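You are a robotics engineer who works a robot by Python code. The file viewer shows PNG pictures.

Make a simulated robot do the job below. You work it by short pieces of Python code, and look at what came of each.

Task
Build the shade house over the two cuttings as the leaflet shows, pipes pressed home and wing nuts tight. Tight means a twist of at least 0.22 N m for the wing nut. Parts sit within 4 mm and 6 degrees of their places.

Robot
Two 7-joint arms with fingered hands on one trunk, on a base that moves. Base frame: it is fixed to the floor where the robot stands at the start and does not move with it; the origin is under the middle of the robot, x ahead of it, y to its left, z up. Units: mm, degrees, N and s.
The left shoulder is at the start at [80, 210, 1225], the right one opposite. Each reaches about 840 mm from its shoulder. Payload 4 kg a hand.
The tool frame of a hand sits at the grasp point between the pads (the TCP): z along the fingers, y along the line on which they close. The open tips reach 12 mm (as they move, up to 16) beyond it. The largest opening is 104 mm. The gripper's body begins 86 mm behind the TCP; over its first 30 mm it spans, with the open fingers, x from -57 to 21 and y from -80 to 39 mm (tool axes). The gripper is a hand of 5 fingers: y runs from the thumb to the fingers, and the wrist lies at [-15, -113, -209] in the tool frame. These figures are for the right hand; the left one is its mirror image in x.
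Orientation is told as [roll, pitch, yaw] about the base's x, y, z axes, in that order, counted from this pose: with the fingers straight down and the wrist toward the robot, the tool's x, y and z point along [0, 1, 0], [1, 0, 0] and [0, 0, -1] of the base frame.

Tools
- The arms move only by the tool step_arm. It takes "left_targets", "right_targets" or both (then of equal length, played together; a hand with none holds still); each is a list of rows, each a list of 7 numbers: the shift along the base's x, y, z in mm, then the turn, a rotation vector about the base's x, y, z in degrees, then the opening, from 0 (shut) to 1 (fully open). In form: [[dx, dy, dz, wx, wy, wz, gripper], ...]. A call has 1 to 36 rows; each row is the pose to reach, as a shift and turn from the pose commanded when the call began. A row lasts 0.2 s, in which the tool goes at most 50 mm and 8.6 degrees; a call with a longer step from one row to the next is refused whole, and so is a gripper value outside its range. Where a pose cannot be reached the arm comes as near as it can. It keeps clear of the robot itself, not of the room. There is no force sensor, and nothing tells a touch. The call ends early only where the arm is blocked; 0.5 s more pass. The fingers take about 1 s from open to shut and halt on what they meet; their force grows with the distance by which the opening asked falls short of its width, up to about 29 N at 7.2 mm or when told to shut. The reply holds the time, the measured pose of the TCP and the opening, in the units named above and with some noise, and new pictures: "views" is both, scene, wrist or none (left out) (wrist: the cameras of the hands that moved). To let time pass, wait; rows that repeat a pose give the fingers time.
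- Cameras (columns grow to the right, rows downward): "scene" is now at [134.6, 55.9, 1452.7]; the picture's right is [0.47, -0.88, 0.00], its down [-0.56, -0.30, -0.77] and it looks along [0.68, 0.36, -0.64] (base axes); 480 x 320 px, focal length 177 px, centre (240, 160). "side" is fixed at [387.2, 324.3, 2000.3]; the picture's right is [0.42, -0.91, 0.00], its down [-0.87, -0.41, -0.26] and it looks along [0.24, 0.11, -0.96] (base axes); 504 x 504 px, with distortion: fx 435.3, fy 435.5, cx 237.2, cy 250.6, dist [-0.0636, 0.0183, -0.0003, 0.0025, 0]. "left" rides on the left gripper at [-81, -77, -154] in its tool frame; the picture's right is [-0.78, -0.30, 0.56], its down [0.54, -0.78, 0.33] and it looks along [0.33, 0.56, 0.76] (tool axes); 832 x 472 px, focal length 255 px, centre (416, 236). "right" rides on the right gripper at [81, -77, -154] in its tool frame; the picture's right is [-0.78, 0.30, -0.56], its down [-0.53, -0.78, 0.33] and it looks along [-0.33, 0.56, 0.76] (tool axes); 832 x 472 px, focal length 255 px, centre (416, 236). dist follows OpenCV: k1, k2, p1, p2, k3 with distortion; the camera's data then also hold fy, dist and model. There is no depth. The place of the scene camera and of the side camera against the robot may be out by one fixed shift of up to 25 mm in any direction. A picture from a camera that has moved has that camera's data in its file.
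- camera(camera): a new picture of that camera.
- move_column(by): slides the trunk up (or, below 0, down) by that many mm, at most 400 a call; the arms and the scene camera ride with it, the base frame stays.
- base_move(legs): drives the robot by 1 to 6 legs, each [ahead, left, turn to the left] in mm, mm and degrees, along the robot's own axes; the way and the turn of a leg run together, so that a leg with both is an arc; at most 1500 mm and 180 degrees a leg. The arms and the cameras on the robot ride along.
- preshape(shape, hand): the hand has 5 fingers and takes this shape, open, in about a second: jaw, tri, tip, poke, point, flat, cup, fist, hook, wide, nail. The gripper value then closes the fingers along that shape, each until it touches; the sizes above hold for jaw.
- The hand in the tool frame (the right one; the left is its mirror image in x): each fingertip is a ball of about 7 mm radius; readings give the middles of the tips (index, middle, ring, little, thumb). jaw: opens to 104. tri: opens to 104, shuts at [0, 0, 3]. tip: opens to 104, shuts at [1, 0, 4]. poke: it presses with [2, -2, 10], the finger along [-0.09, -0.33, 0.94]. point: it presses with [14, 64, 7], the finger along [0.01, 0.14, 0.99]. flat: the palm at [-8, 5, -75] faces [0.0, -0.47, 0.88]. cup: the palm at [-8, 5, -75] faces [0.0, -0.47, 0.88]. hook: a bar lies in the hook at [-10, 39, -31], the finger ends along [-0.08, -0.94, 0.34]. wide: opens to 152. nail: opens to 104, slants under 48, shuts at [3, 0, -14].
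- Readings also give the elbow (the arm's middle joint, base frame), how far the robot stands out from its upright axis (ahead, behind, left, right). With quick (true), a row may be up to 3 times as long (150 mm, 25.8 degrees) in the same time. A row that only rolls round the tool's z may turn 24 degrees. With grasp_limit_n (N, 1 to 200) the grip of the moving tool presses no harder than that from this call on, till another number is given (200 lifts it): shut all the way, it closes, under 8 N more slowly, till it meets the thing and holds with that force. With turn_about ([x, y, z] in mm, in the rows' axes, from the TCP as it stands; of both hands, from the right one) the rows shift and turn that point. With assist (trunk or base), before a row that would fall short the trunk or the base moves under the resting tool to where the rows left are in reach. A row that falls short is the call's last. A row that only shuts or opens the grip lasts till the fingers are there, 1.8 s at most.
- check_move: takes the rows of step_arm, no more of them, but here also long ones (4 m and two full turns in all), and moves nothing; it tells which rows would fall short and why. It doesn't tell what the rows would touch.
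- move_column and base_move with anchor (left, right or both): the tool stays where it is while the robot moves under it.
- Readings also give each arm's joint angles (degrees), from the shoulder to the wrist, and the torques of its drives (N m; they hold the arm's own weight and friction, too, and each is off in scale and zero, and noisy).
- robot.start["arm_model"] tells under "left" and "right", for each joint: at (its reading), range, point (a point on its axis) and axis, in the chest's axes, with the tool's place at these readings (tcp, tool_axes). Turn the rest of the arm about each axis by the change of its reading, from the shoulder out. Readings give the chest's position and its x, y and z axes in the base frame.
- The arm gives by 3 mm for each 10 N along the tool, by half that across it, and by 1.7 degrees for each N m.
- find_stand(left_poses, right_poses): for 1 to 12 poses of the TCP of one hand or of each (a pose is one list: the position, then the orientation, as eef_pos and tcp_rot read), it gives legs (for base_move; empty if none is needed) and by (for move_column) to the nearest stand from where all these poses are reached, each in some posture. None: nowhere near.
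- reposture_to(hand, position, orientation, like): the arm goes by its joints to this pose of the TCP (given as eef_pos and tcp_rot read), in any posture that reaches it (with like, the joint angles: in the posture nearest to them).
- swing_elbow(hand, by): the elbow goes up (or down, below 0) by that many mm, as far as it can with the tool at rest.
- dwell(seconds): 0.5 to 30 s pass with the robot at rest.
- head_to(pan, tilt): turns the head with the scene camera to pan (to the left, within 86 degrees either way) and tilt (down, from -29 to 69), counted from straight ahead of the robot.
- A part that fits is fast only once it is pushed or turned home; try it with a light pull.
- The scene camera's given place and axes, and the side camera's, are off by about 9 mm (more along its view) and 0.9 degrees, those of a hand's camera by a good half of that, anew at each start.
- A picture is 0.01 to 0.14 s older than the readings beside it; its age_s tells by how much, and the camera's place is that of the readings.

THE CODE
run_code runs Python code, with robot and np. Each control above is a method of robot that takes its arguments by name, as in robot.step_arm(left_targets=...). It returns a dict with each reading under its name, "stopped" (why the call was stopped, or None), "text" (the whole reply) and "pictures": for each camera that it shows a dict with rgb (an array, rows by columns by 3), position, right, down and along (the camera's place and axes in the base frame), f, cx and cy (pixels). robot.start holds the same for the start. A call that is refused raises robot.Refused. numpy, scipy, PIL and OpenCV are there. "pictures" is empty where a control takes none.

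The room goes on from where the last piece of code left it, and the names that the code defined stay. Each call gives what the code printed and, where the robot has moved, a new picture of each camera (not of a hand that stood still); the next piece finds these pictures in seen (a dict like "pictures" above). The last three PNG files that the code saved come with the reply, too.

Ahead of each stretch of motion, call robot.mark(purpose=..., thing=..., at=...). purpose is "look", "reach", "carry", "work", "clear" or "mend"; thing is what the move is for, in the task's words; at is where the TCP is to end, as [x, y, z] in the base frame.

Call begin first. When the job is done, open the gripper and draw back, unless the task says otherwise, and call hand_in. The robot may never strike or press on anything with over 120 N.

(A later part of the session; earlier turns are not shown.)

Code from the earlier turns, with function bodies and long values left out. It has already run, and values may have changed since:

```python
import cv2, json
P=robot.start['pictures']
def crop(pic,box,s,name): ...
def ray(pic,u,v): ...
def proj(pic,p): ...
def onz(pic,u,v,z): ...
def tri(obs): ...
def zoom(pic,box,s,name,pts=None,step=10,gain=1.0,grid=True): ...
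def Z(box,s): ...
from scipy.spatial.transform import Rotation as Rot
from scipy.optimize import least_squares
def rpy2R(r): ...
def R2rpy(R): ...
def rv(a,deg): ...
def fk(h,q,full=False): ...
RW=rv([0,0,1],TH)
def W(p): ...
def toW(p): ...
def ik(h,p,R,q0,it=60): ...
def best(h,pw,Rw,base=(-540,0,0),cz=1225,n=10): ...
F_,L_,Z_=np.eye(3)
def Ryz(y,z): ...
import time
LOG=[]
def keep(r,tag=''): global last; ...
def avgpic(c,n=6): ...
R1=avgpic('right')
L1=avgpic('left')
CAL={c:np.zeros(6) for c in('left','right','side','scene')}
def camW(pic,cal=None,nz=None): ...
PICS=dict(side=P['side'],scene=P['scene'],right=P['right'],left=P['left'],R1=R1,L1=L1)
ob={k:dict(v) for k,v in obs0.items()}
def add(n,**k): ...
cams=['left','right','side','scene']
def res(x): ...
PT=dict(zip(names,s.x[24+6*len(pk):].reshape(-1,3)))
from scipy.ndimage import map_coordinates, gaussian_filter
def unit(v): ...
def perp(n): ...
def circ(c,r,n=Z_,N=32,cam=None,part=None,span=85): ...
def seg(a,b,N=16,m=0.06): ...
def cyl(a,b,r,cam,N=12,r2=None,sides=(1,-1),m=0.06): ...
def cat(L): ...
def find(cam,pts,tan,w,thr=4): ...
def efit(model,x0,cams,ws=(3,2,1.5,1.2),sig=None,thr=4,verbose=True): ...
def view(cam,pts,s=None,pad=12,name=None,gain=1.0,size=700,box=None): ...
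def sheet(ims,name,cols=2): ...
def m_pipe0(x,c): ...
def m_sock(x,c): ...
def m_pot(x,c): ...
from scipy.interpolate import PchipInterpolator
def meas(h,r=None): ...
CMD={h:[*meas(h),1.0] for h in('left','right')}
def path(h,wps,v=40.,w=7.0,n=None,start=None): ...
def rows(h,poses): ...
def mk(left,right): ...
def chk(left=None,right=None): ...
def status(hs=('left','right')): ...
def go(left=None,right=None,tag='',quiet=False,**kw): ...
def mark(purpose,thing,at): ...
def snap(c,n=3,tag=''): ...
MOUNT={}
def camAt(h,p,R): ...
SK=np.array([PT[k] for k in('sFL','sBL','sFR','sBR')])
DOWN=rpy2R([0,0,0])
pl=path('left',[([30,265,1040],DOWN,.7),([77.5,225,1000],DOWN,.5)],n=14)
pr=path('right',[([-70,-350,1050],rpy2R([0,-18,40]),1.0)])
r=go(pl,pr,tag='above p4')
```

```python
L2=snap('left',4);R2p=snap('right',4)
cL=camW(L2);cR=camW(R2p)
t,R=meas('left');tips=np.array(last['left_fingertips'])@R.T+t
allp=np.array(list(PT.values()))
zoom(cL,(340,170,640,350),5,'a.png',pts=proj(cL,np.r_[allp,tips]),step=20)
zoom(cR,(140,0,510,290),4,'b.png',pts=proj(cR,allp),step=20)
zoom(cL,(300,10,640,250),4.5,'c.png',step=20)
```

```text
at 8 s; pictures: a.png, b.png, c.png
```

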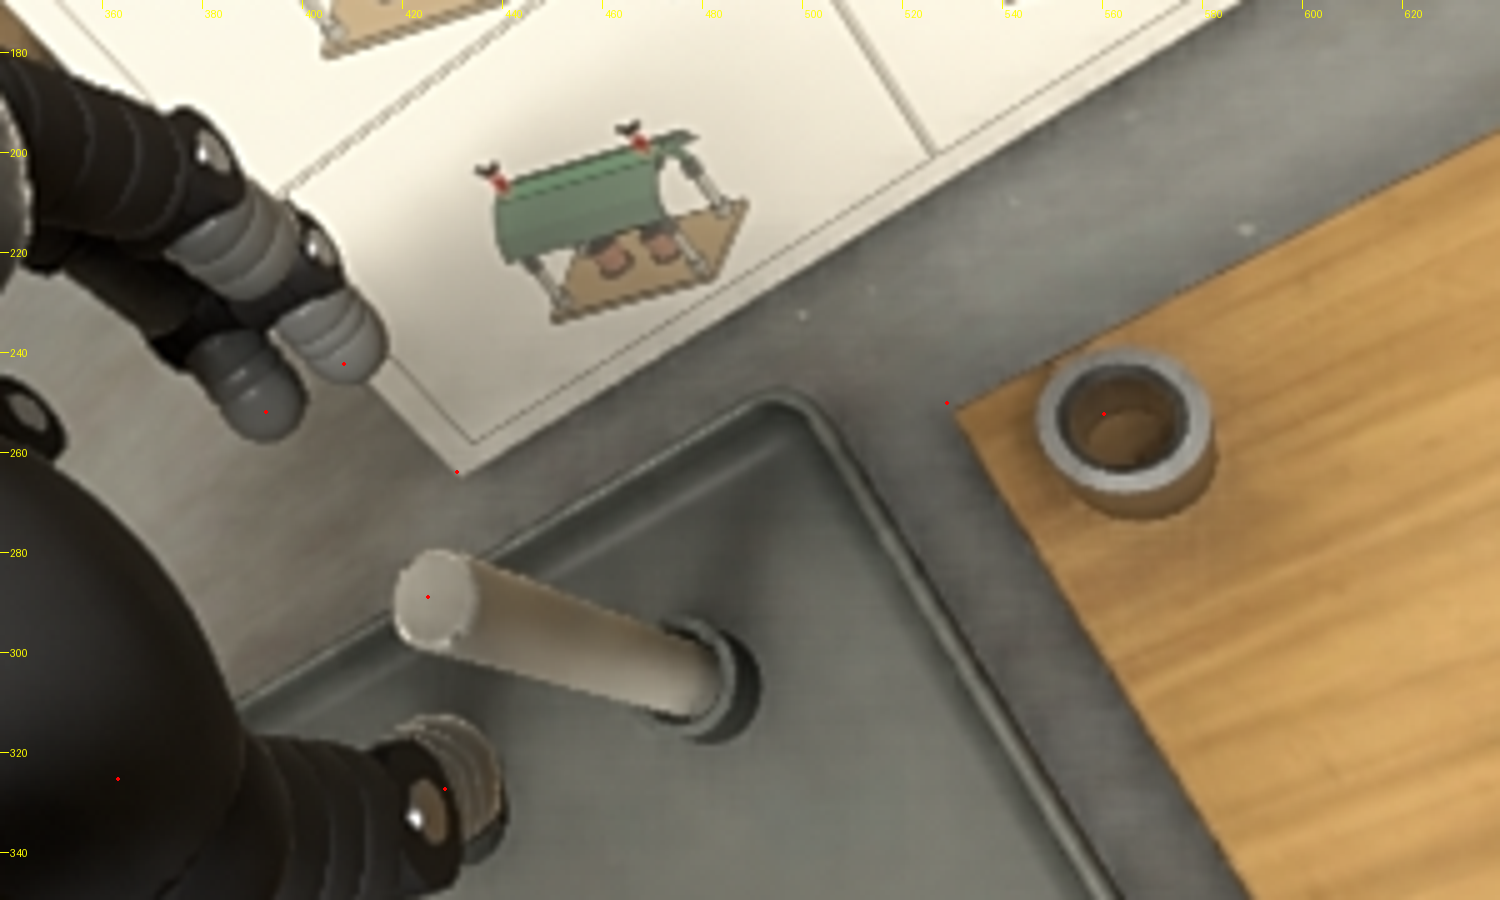

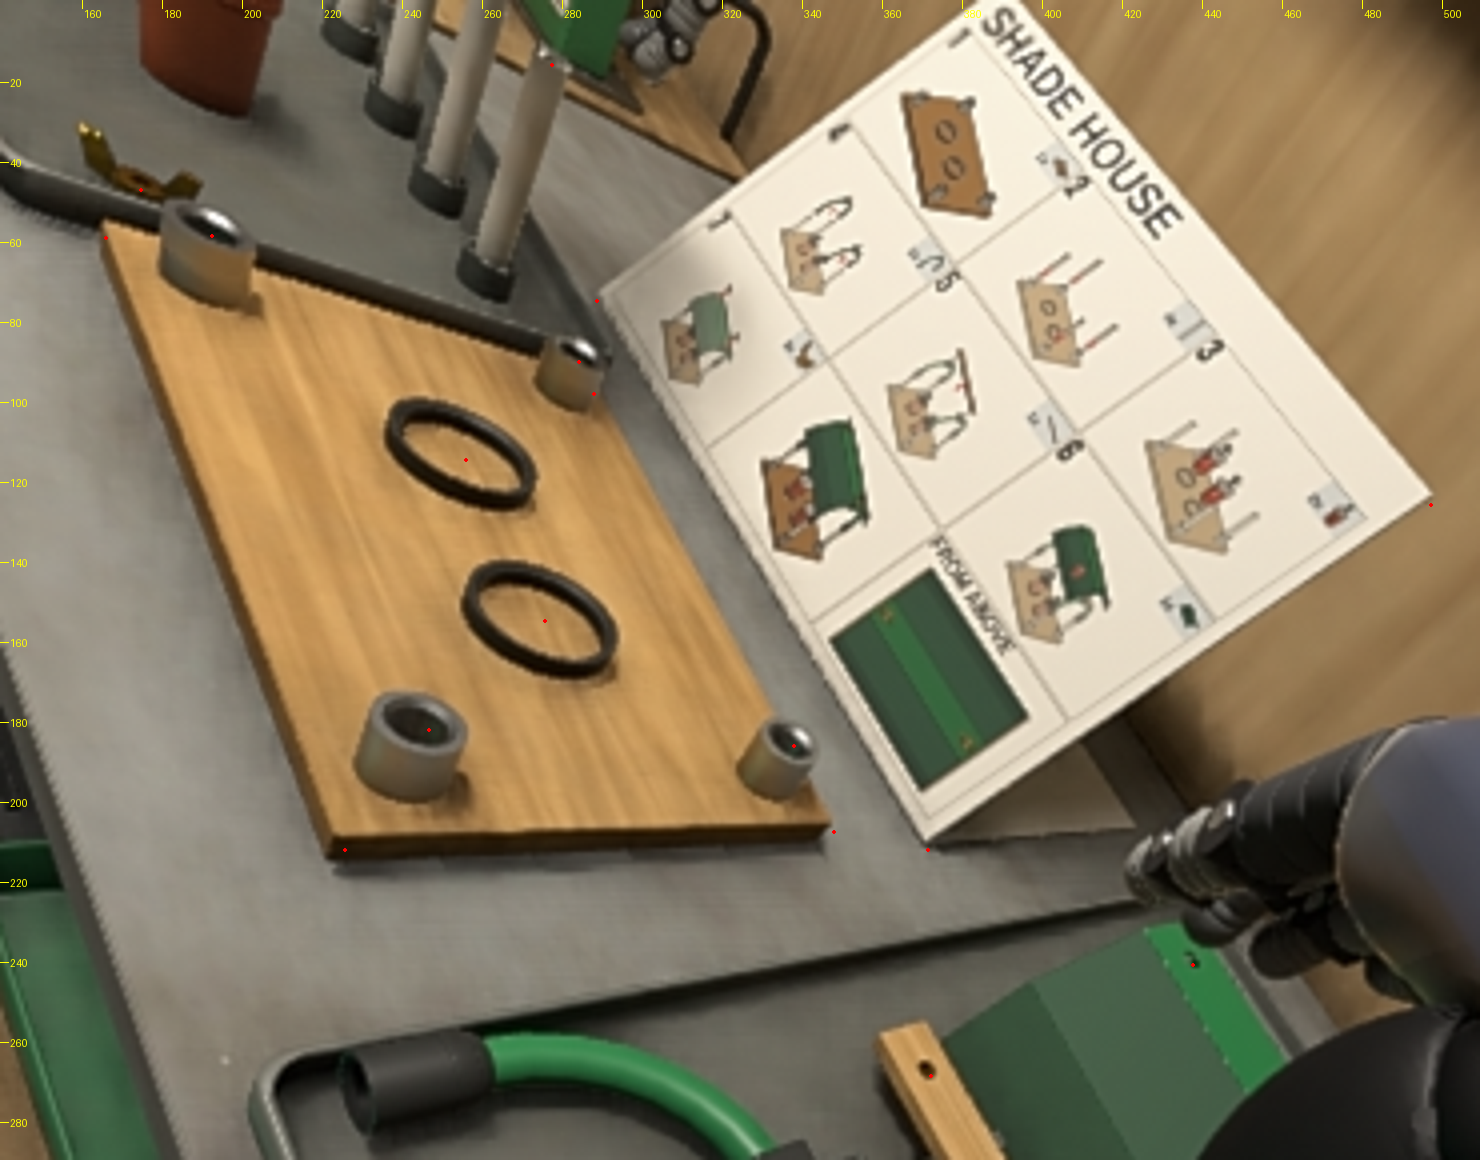

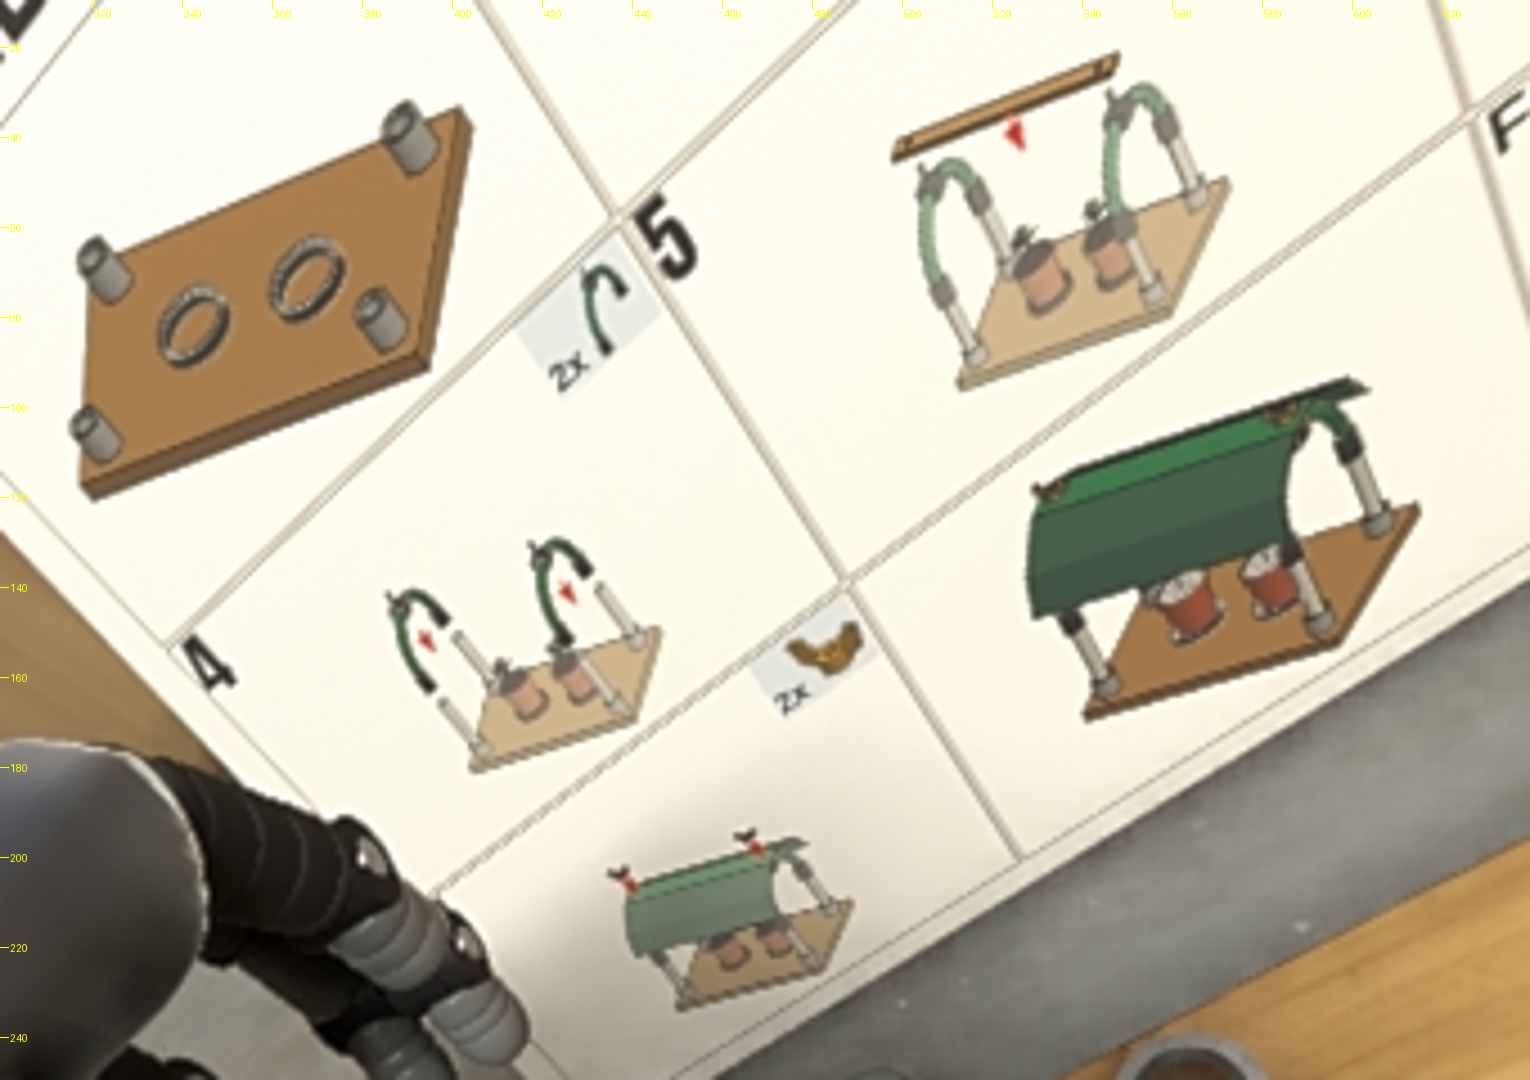

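```python
l2=Z((340,170),5);r2=Z((140,0),4)
PICS.update(L2=L2,R2=R2p)
add('p4',L2=l2(436,599));add('sBL',L2=l2(1124,420),R2=r2(577,352));add('bBL',L2=l2(953,410));add('lfBL',L2=l2(461,477),R2=r2(597,293))
add('sFL',R2=r2(207,222));add('sFR',R2=r2(417,719));add('sBR',R2=r2(786,738));add('bFL',R2=r2(102,226));add('bFR',R2=r2(332,838));add('bBR',R2=r2(830,823))
add('lfBR',R2=r2(927,843));add('lfTR',R2=r2(1433,493));add('rh1',R2=r2(927,1069));add('oh1',R2=r2(1194,962));add('n2',R2=r2(139,180))
sheet([zoom(L2,(222,45,252,70),14,None),zoom(L2,(258,340,328,395),8,None),zoom(L2,(565,400,745,472),6,None),zoom(R2p,(440,360,540,460),6,None)],'a.png')
t,R=meas('right');tips=np.array(last['right_fingertips'])@R.T+t
sheet([zoom(R2p,(405,190,495,260),9,None,pts=proj(cR,tips),gain=1.6),zoom(R2p,(360,335,430,395),10,None,pts=proj(cR,tips),gain=1.3)],'b.png')
```

```text
at 8 s; pictures: a.png, b.png
```

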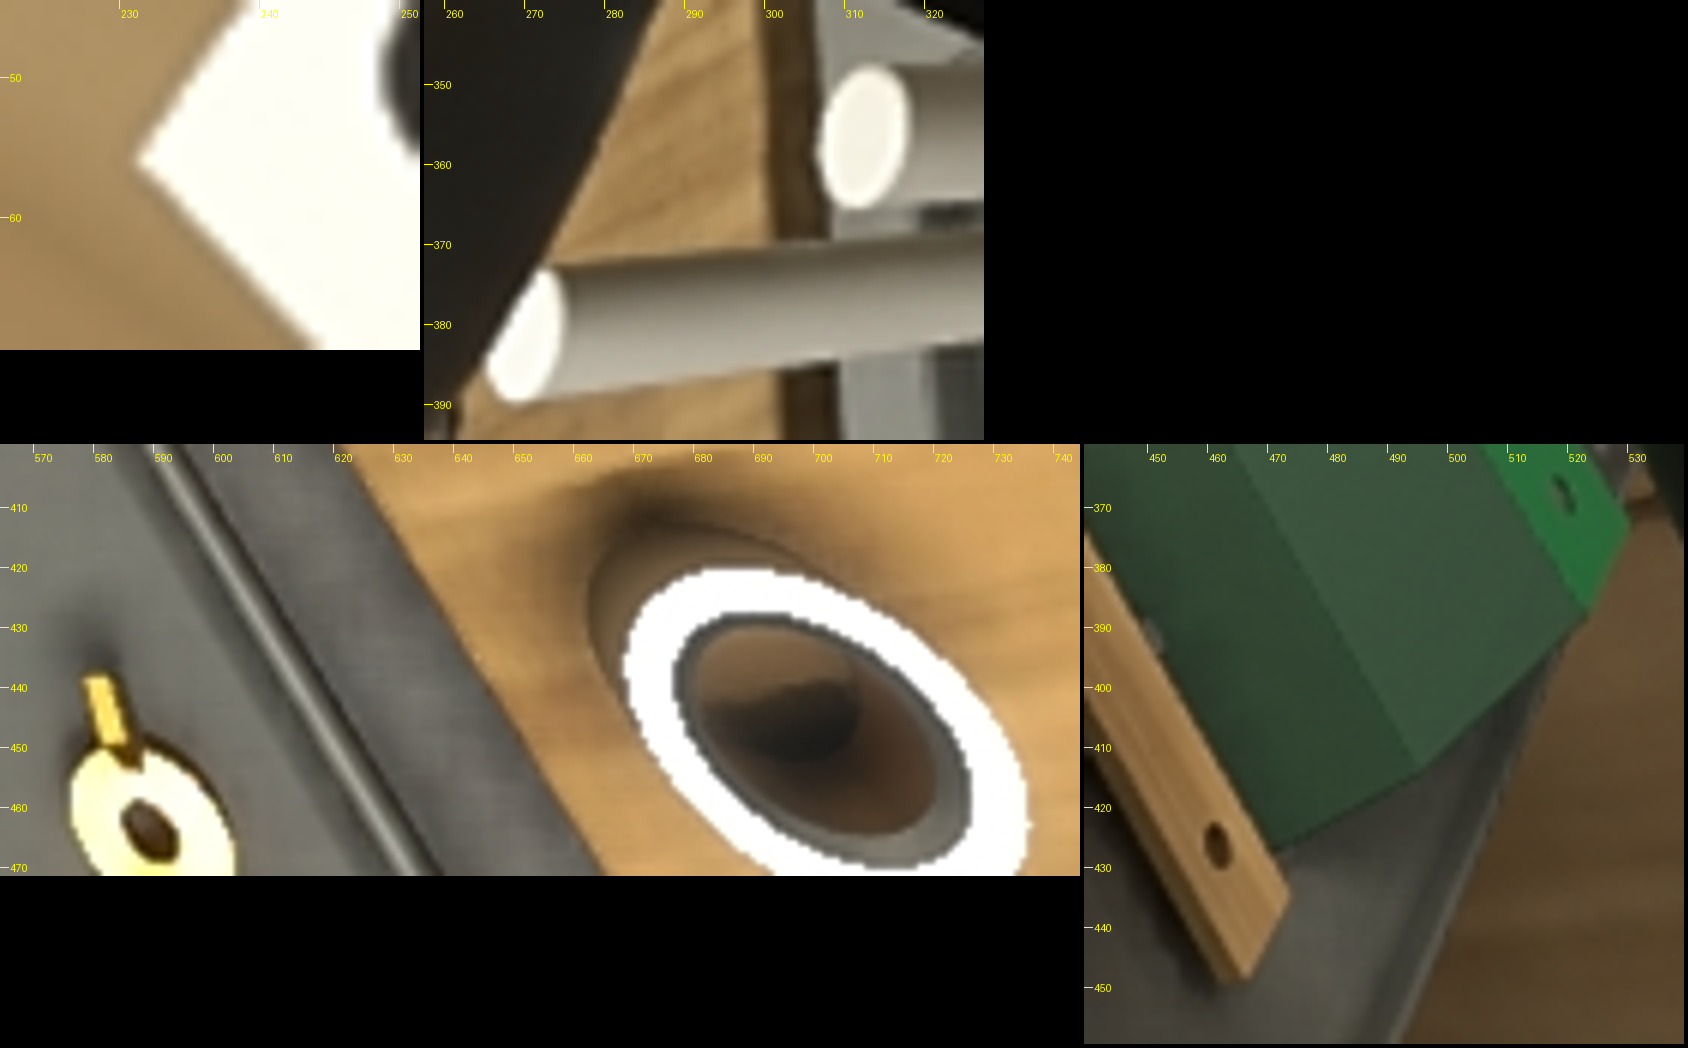

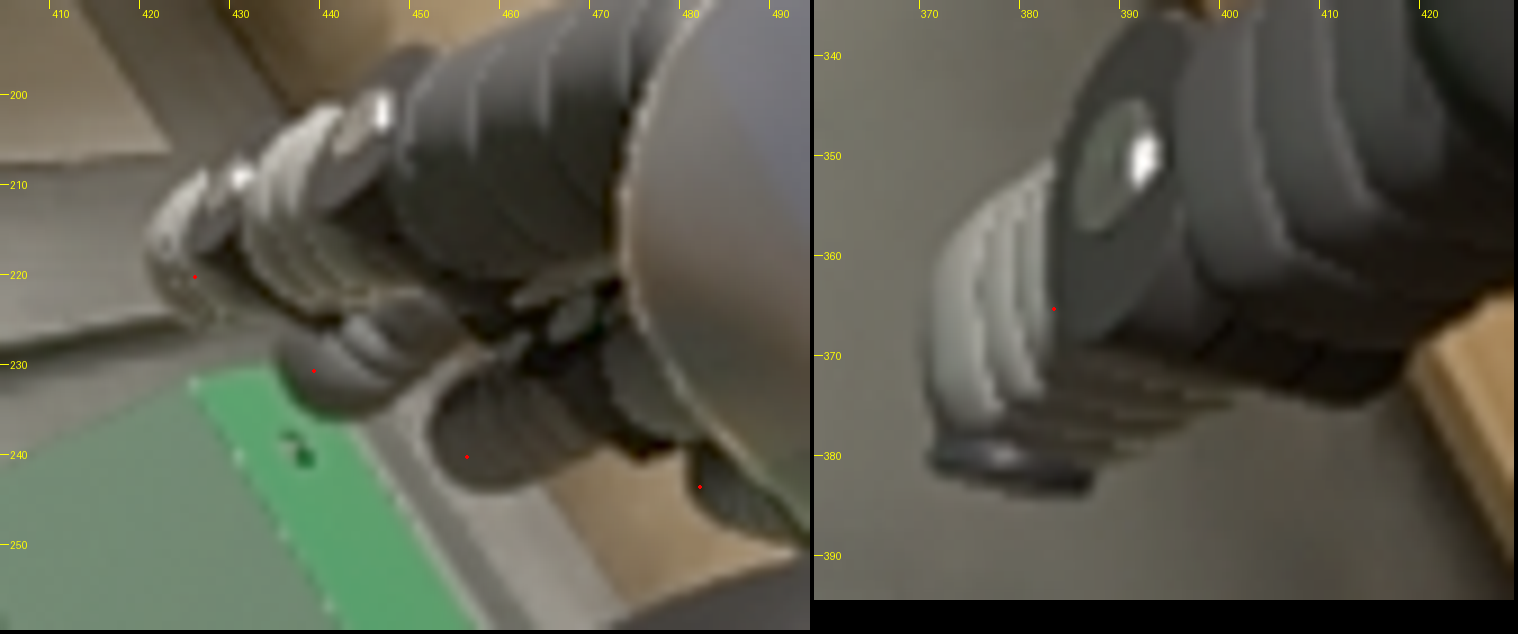

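```python
add('lfTL',L2=(231.0,55.9));add('p2',L2=(312.4,356.5));add('p1',L2=(270.0,381.0));add('sFL',L2=(700.6,448.2));add('n2',L2=(589.4,463.8))
add('rh2',R2=(461.7,426.5));add('oh2',R2=(519.4,367.9))
for k in('rL','rR'): ob.pop(k,None)
TIPS=[('left',[-7.3,33.0,3.5],l2(343,341)),('left',[9.3,33.4,3.6],l2(261,400)),('right',[6,59,3],(428.5,218.3)),('right',[-11,59,4],(442,228.8)),('right',[-28,59.5,0],(459,237.3))]
def camTool(h,c):
    o,M=MOUNT[h];o=o+M@c[:3];M=M@Rot.from_rotvec(np.radians(c[3:])).as_matrix()
    return dict(position=o,right=M[:,0],down=M[:,1],along=M[:,2],f=255.,cx=415.5,cy=235.5)
def BA(useTips=True,show=True):
    global PT,NZ
    names=list(ob);pk=list(PICS);n0=24+6*len(pk)
    X0=np.array([tri([(camW(PICS[c]),*uv) for c,uv in ob[n].items()])[0] for n in names])
    def res(x):
        cal=dict(zip(cams,x[:24].reshape(4,6)));nz=dict(zip(pk,x[24:n0].reshape(-1,6)));X=x[n0:].reshape(-1,3)
        C={k:camW(p,cal[p['cam']],nz[k]) for k,p in PICS.items()}
        r=[(proj(C[c],X[i])-uv)/0.4 for i,n in enumerate(names) for c,uv in ob[n].items()]
        if useTips: r+=[(proj(camTool(h,cal[h]),np.array(p,float))-uv)/1.2 for h,p,uv in TIPS]
        for c in cams: r.append(cal[c]/(np.array([3,3,3,.3,.3,.3]) if c in('left','right') else np.array([15,15,15,.6,.6,.6])))
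        for k in pk: r.append(nz[k]/np.array([.8,.8,.8,.1,.1,.1]))
        return np.concatenate(r)
    s=least_squares(res,np.r_[np.zeros(n0),X0.ravel()],loss='soft_l1',f_scale=2)
    PT=dict(zip(names,s.x[n0:].reshape(-1,3)));NZ=dict(zip(pk,s.x[24:n0].reshape(-1,6)))
    for c,v in zip(cams,s.x[:24].reshape(4,6)): CAL[c]=v.copy()
    print(np.sqrt(np.mean(s.fun**2)));print(s.x[:24].reshape(4,6))
    print('tips',[(proj(camTool(h,CAL[h]),np.array(p,float))-uv).round(1).tolist() for h,p,uv in TIPS])
    if show:
        for k in pk: print(k,NZ[k])
        print(np.sqrt(np.diag(np.linalg.inv(s.jac.T@s.jac)))[:12].reshape(2,6))
        for n in names: print(n,PT[n])
BA(False,False);BA()
```

```text
0.4773535159576573
[[  3.62   2.46   0.98  -0.08   0.2    0.16]
 [  4.86   3.99  -0.95   0.17  -0.25  -0.19]
 [  5.65  -1.51 -19.64  -0.12  -0.28  -0.21]
 [  4.38 -10.68  -0.73  -0.26  -0.3    0.34]]
tips [[-0.8, 1.8], [0.2, 0.4], [-4.3, -2.0], [-3.9, -1.3], [-3.9, -1.5]]
0.4907445360532147
[[  3.2    3.56   3.43  -0.11   0.21   0.16]
 [  2.     2.74   0.61   0.14  -0.28  -0.22]
 [  3.99  -1.94 -16.32  -0.14  -0.3   -0.21]
 [  2.51 -10.02   1.98  -0.29  -0.32   0.33]]
tips [[-0.4, 0.4], [0.3, -0.9], [-0.8, -0.8], [-0.3, -0.1], [-0.3, -0.2]]
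side [ 0.01 -0.01 -0.04 -0.   -0.01 -0.01]
scene [ 0.01 -0.03  0.01 -0.01 -0.01  0.01]
right [ 0.03  0.65 -0.64 -0.05  0.01  0.01]
left [-0.2   0.63 -0.04 -0.06 -0.07  0.02]
R1 [ 0.56 -0.08 -0.24  0.    0.06  0.02]
L1 [ 0.54 -0.52  0.    0.05  0.07  0.03]
L2 [-0.07  0.38  0.22 -0.01  0.03 -0.03]
R2 [ 0.29  0.19  0.99  0.03 -0.05 -0.05]
[[0.74 0.76 1.35 0.12 0.13 0.11]
 [0.79 0.76 1.29 0.13 0.13 0.1 ]]
sBL [ 73.6  124.84 893.8 ]
sBR [  63.35 -124.36  897.2 ]
sFL [-66.41 129.62 894.92]
sFR [ -74.4  -119.3   895.73]
bFR [ -99.38 -143.73  867.82]
bBR [  87.88 -149.38  868.56]
rh1 [  54.11 -278.13  880.78]
rh2 [  54.35 -527.53  881.36]
oh1 [ 186.88 -283.25  928.74]
oh2 [ 177.71 -531.38  930.48]
p1 [ 74.63 436.36 975.03]
p2 [ 74.53 366.47 975.06]
p3 [ 74.79 296.47 975.09]
p4 [ 74.71 226.33 975.29]
bBL [ 99.47 147.86 867.39]
bFL [-89.34 154.29 866.51]
n1 [-89.88 365.98 864.45]
n2 [-69.14 198.54 865.37]
lfBL [153.35 263.28 856.92]
lfTL [ 302.82  263.21 1117.31]
lfTR [ 300.52 -156.43 1117.38]
lfBR [ 152.24 -156.17  856.2 ]
at 8 s; pictures: none, as the robot has not moved
```

```python
def hold(h,g=None,n=1):
    p,R,g0=CMD[h];return [(p,R,g0 if g is None else g)]*n
def then(h,poses,g,n=1): return poses+[(poses[-1][0],poses[-1][1],g)]*n
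mark('reach','pipe',[73.5,225.5,953])
pl=path('left',[([73.4,225.4,980],DOWN,.42),([73.4,225.4,953.5],DOWN,.33)],v=18)
r=go(then('left',pl,0.0,2),tag='grip p4');print(r['left_fingertips'],r['left_joint torques'])
L3=snap('left',3);cL=camW(L3);t,R=meas('left')
zoom(cL,(340,190,640,370),5,'a.png',pts=proj(cL,np.r_[np.array(r['left_fingertips'])@R.T+t,np.array(list(PT.values()))]),step=20)
```

```text
left at [ 73.4  226.92 955.3 ] off [-0.    1.52  1.8 ] rot off [0.  0.  0.2] open 3.9 q [41, 58, -62, 83, 36, -76, 26]
[[-9.0, 6.8, 3.5], [7.3, 12.5, 3.7], [24.1, -7.4, -61.7], [36.2, -7.8, -67.8], [-1.2, -10.1, 2.3]] [1.07, 12.68, 3.28, 4.77, -0.24, 0.42, 0.21]
at 11 s; pictures: scene, left, side, a.png
```

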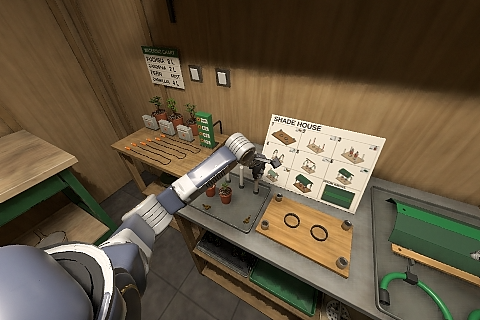

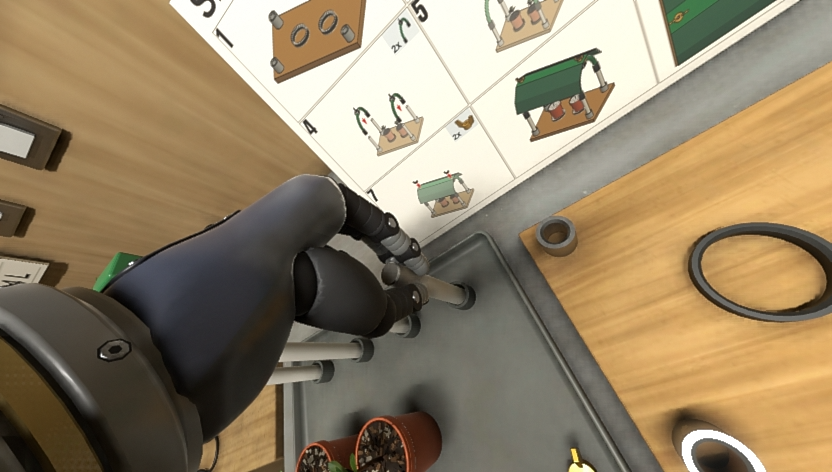

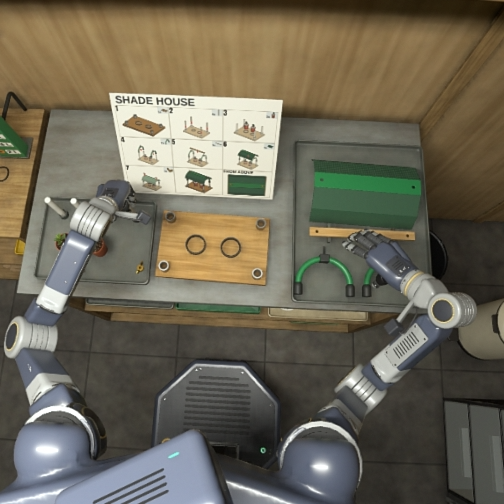

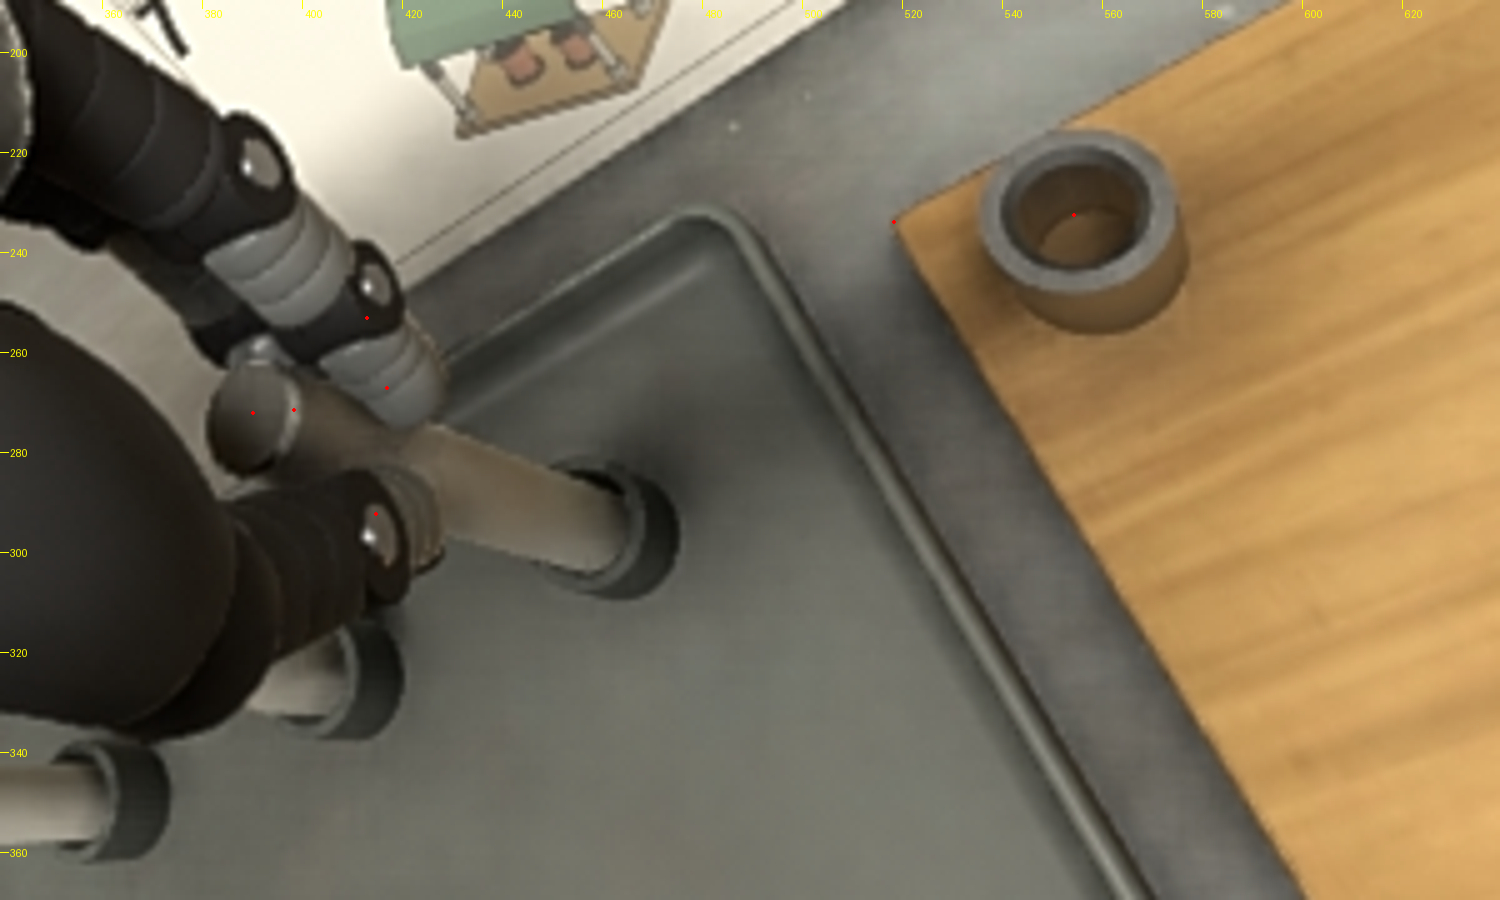

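```python
mark('carry','pipe',[62,-125,972])
pl=path('left',[([73.4,225.4,985],),([72,190,1022],),([63,-90,1020],),([62.3,-125,1004],)],v=38)
r=go(pl,tag='pipe over BR');print(r['left_fingertips'],r['left_joint torques'])
L4=snap('left',3);R4=snap('right',3);cL=camW(L4);cR=camW(R4)
t,R=meas('left')
def m_rod(x,c):   # bottom point, top point
    b=np.array(x[:3]);d=unit([x[3]/100,x[4]/100,1]);
    return cat([cyl(b,b+d*75,8,c,N=12),circ(b,8,d,N=12,cam=c,part='near',span=75)])
def m_sk(x,c,h=27,ro=12.7,ri=9.6):
    t=np.array(x[:3]);b=t-[0,0,h]
    return cat([circ(t,ro),circ(t,ri),cyl(t,b,ro,c,N=6),circ(b,ro,cam=c,part='near',N=12,span=70)])
x0=np.r_[t+[1,1,-99],0,0]
sheet([view(c,np.r_[m_rod(x0,c)[0],m_sk(PT['sBR'],c)[0]],size=750,pad=25) for c in(cL,cR)],'a.png')
```

```text
left at [  60.63 -126.25 1001.9 ] off [-1.67 -1.25 -2.1 ] rot off [-0.   0.2  0.4] open 5.3 q [-14, 74, -61, 55, 28, -85, 59]
[[-8.0, 3.4, 2.0], [8.8, 12.5, 5.0], [24.6, -4.1, -66.1], [37.3, -4.9, -71.0], [-2.2, -9.0, 1.8]] [1.28, 15.71, 2.41, 3.84, -1.08, 0.32, 0.13]
at 14 s; pictures: scene, left, side, a.png
```

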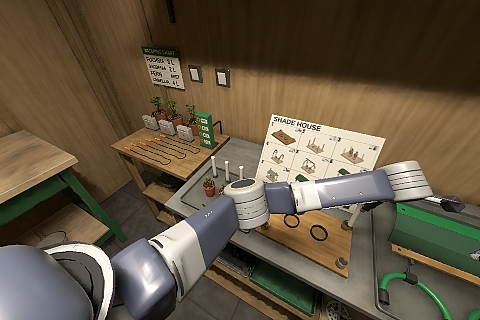

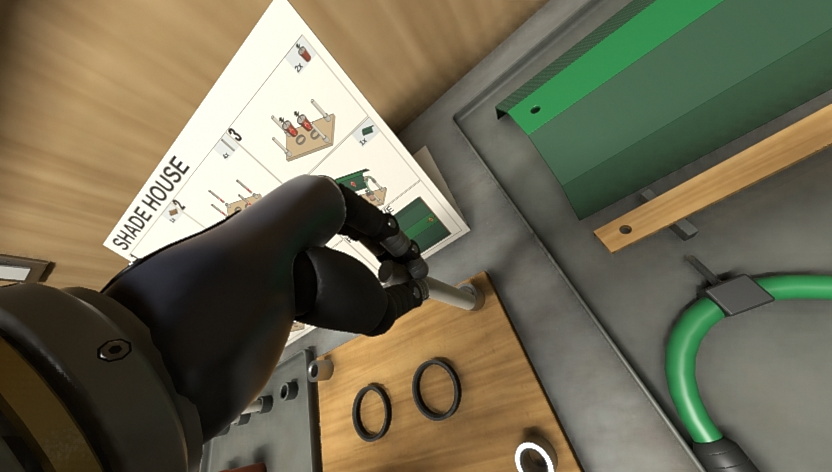

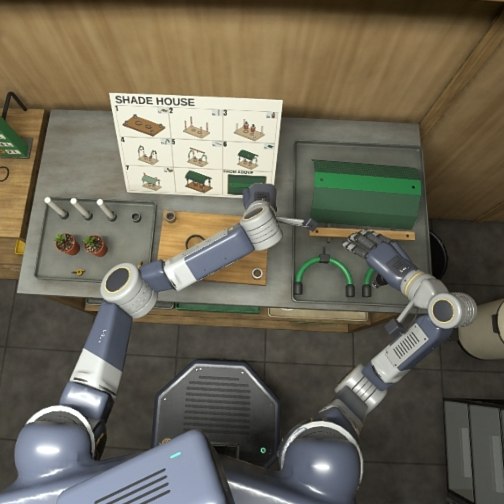

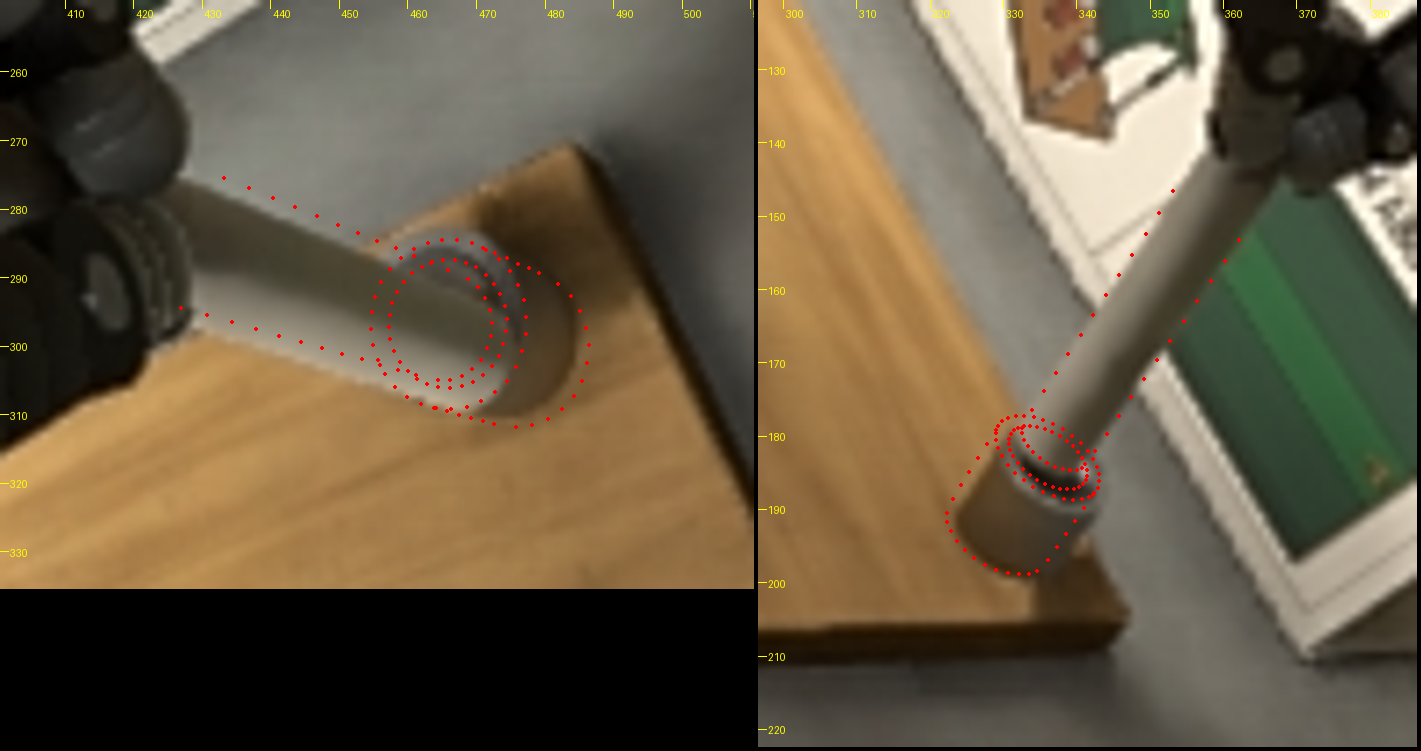

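```python
HM=np.zeros((472,832),np.uint8)
cv2.fillPoly(HM,[np.array([(0,275),(100,280),(180,225),(290,168),(345,172),(410,215),(434,265),(445,345),(458,388),(430,390),(295,335),(275,400),(205,472),(0,472)])],1)
MASK={'left':HM>0,'right':HM[:,::-1]>0}
def cw(p,cal=None,nz=None):
    if 'f32' not in p: p['f32']=gaussian_filter(p['rgb'].astype(np.float32),(.5,.5,0))
    c=camW(p,cal,nz if nz is not None else p.get('nz'))
    if p['cam'] in MASK and 'mask' not in c: c['mask']=MASK[p['cam']]
    return c
G=np.array([94,149,69,124.5,27.5,12.7,9.6,48,28,24,8.]);B=np.array([-0.5,2.5,867.5,-2.1])
def bpt(B,p): return np.array(p,float)@rv(Z_,B[3]).T+B[:3]
SN=dict(FL=(-1,1),BL=(1,1),FR=(-1,-1),BR=(1,-1))
def sock(k,z=None): return bpt(B,[SN[k][0]*G[2],SN[k][1]*G[3],G[4] if z is None else z])
def m_board(B,G,c,full=(),rings=True):
    a,b,sf,sl,sh,ro,ri,rl,Ro,Ri,rh=G
    C=bpt(B,[[a,b,0],[a,-b,0],[-a,-b,0],[-a,b,0]]);E=[seg(C[i],C[(i+1)%4],30,.02) for i in range(4)]
    for k,(i,j) in SN.items():
        t=bpt(B,[i*sf,j*sl,sh]);o=bpt(B,[i*sf,j*sl,0])
        if k not in full: E+=[circ(t,ro,N=10,cam=c,part='far'),circ(t,ri,N=14)]
        E+=[cyl(t,o,ro,c,N=5),circ(o,ro,cam=c,part='near',N=10,span=70)]
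    if rings:
      for j in(1,-1):
        t=bpt(B,[0,j*rl,rh]);o=bpt(B,[0,j*rl,0])
        E+=[circ(t,Ro,N=12,cam=c,part='far',span=75),circ(o,Ro,N=12,cam=c,part='near',span=75),circ(t,Ri,N=12,cam=c,part='near',span=65),circ(o,Ri,N=12,cam=c,part='far',span=65)]
    return cat(E)
def globalfit(pics,ws=(4,3,2,1.5)):
    global G,B
    n=len(pics);x=np.r_[B,G,CAL['left'],CAL['right'],np.concatenate([p.get('nz',np.zeros(6)) for p in pics])]
    names=[k for k in ob if sum(c in ob[k] for c in PICS if PICS[c]['cam'] in('left','right'))>=2 and k[0] in 'plnro']
    ids={id(p):i for i,p in enumerate(pics)}
    def cs(x):
        cal={'left':x[15:21],'right':x[21:27]};return [cw(p,cal[p['cam']],x[27+6*i:33+6*i]) for i,p in enumerate(pics)]
    for w in ws:
        D=[find(c,*m_board(x[:4],x[4:15],c,c.get('full',()),c.get('rings',True)),w) for c in cs(x)]
        def f(x):
            C=cs(x);r=[(((proj(c,m_board(x[:4],x[4:15],c,c.get('full',()),c.get('rings',True))[0])-e)*nn).sum(1))[ok]/.8 for c,(e,nn,ok) in zip(C,D)]
            for k in names:
                o=[(C[ids[id(PICS[c])]],*uv) for c,uv in ob[k].items() if id(PICS[c]) in ids]
                if len(o)>1:
                    p=tri(o)[0];r+=[(proj(c,p)-(u,v))/.4 for c,u,v in o]
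            r+=[(proj(camTool(h,x[15:21] if h=='left' else x[21:27]),np.array(p,float))-uv)/1.2 for h,p,uv in TIPS]
            r+=[x[15:27]/np.tile([3,3,3,.3,.3,.3],2),x[27:]/np.tile([.8,.8,.8,.1,.1,.1],n)]
            return np.concatenate(r)
        s=least_squares(f,x,loss='soft_l1',f_scale=.7,max_nfev=6);x=s.x
    B=x[:4].copy();G=x[4:15].copy();CAL['left']=x[15:21].copy();CAL['right']=x[21:27].copy()
    print('B',B,'G',G);print(x[15:27].reshape(2,6),np.median(np.abs(s.fun))*.8)
    for i,p in enumerate(pics): p['nz']=x[27+6*i:33+6*i].copy();print(p['cam'],p.get('tag'),p['nz'])
L4['full']=('BR',)
t0=time.time();GP=[P['left'],P['right'],L1,R1,L2,R2p,L3,L4];globalfit(GP);print(time.time()-t0)
sheet([view(cw(p),m_board(B,G,cw(p))[0],size=780) for p in(L4,R2p,L2,R1)],'a.png')
```

```text
B [  0.3    2.55 869.56  -1.85] G [ 94.46 149.16  69.98 124.55  25.8   13.31  10.11  48.    27.31  24.47   9.97]
[[ 3.14  3.35  3.39 -0.1   0.21  0.08]
 [ 1.53  2.93  0.95  0.23 -0.21 -0.19]] 0.2379864051007796
left start [-0.05  0.32 -0.14 -0.06 -0.11  0.05]
right start [-0.14  0.66 -0.04 -0.02 -0.    0.03]
left None [ 1.2  -1.58  0.1   0.    0.02  0.04]
right None [ 0.49 -0.02 -0.32  0.03  0.04  0.01]
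left  [-0.82  0.16  0.05 -0.    0.04 -0.08]
right  [ 0.2  -0.03  0.5  -0.01 -0.03 -0.1 ]
left  [-0.5   0.29  0.15 -0.01 -0.01 -0.06]
left  [ 0.87 -0.04 -0.06  0.06  0.03  0.04]
79.6793143749237
at 14 s; pictures: a.png
```

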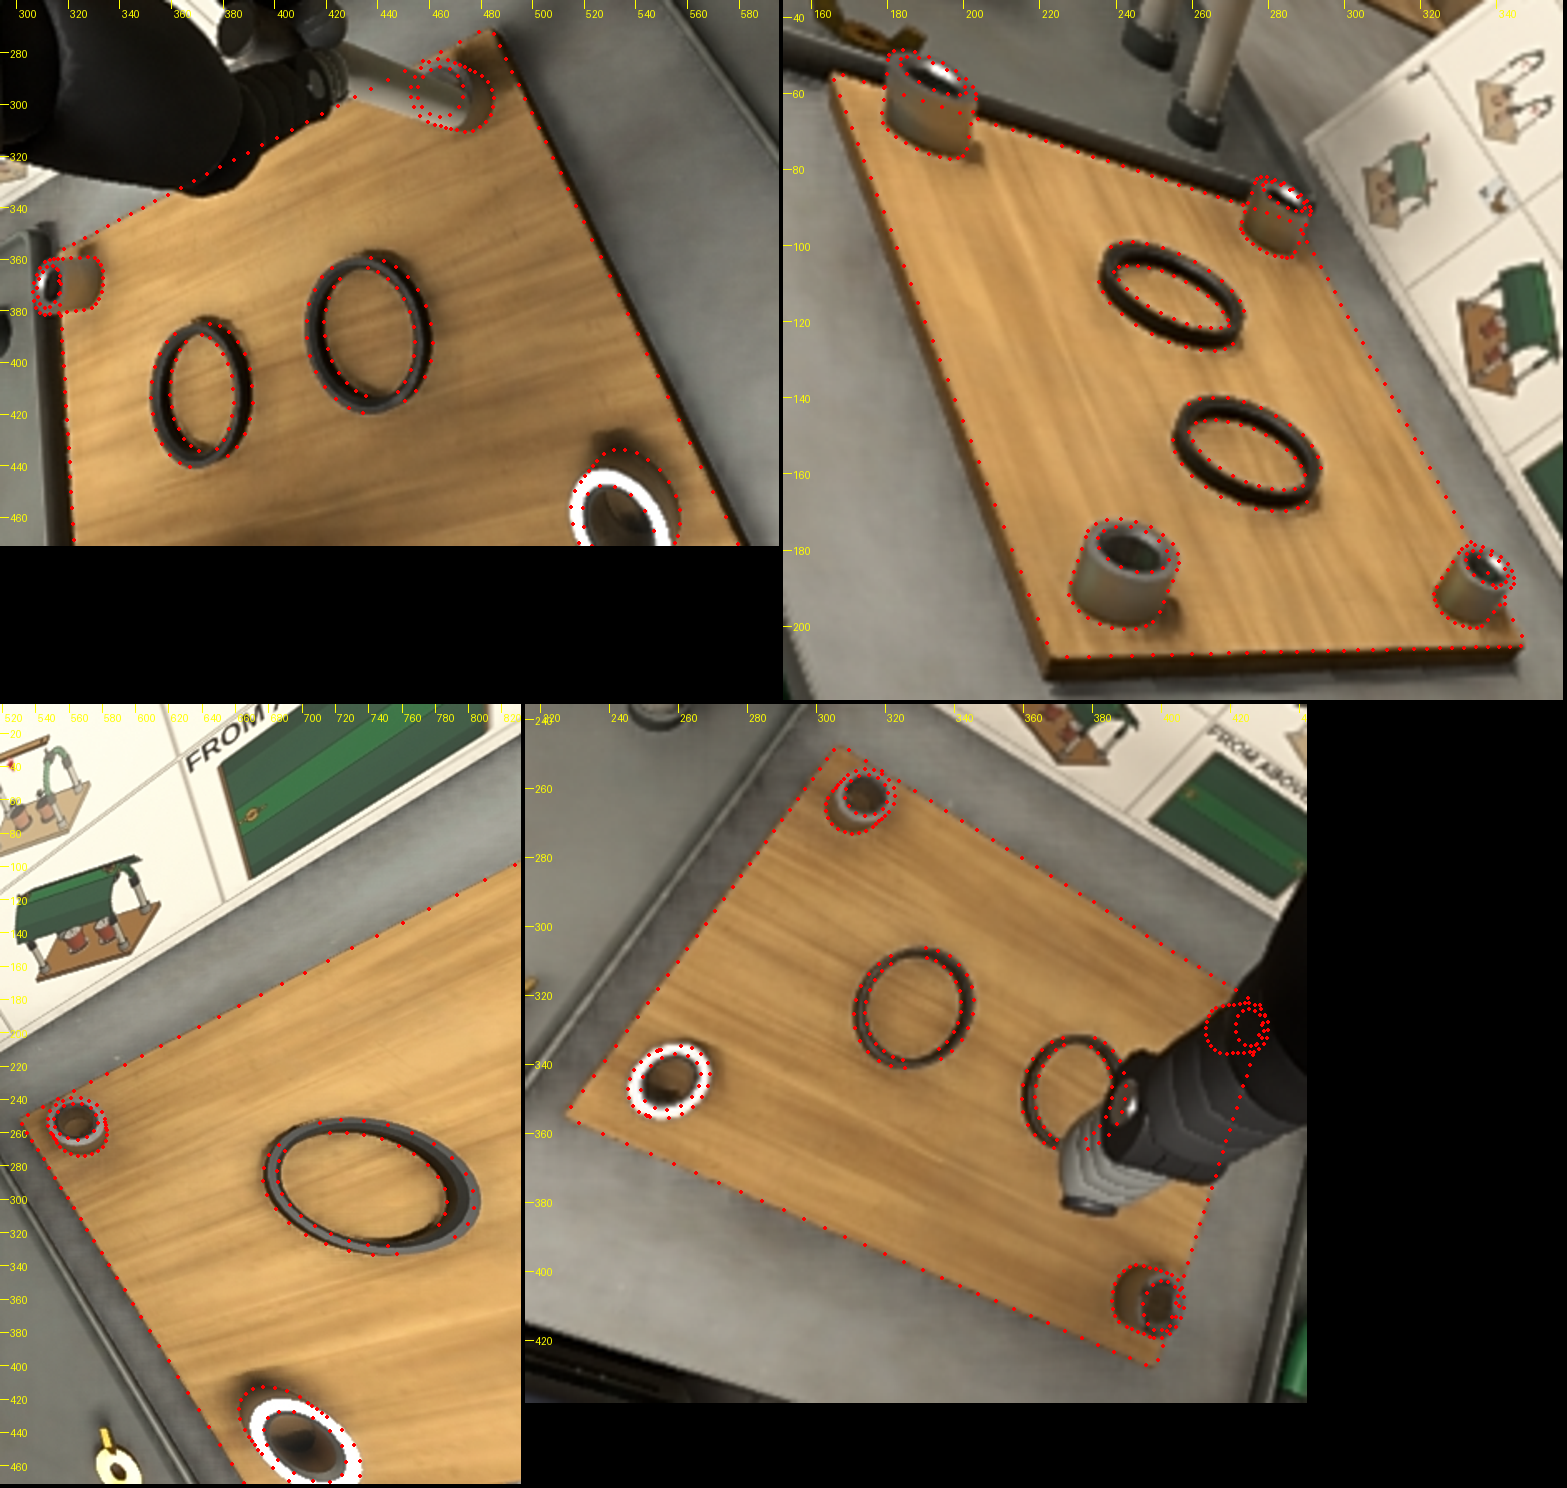

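```python
FULL=set()
def reg(p,extra=None,ws=(3,2,1.3),sig=(1.,1.,1.,.1,.1,.1),rings=True,full=None):
    """fit this picture's own pose noise to the board"""
    x=np.zeros(6);full=FULL if full is None else full
    for w in ws:
        c=cw(p,nz=x);E=[m_board(B,G,c,full,rings)]+([extra(c)] if extra else []);pts,tan=cat(E);e,n,ok=find(c,pts,tan,w)
        f=lambda x:np.r_[(((proj(cw(p,nz=x),pts[ok])-e[ok])*n[ok]).sum(1))/.6,x/np.array(sig)]
        s=least_squares(f,x,loss='soft_l1',f_scale=.6);x=s.x
    p['nz']=x;print('reg',p['cam'],x,'n',ok.sum(),'med %.2f'%(np.median(np.abs(s.fun[:-6]))*.6));return cw(p)
FULL={'BR'}
cL=reg(L4);cR=reg(R4)
x=efit(m_rod,x0+[-2.5,1.5,0,0,0],[cL,cR],ws=(3,2,1.3,1));print('socket',sock('BR'),'diff',sock('BR')-x[:3],'in hand',x[:3]-meas('left')[0])
sheet([view(c,np.r_[m_rod(x,c)[0],m_sk(sock('BR'),c,25.8,13.1,10)[0]],size=750,pad=15) for c in(cL,cR)],'a.png')
```

```text
reg left [ 0.97  0.1  -0.02  0.08  0.01  0.04] n 214 med 0.20
reg right [-0.16 -1.64  0.31 -0.01 -0.06 -0.18] n 353 med 0.23
fit [  55.17 -128.97  907.12    7.63    6.48] med px 0.17 n=64
socket [  66.22 -124.2   895.36] diff [ 11.05   4.78 -11.76] in hand [ -5.46  -2.72 -94.78]
at 14 s; pictures: a.png
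```

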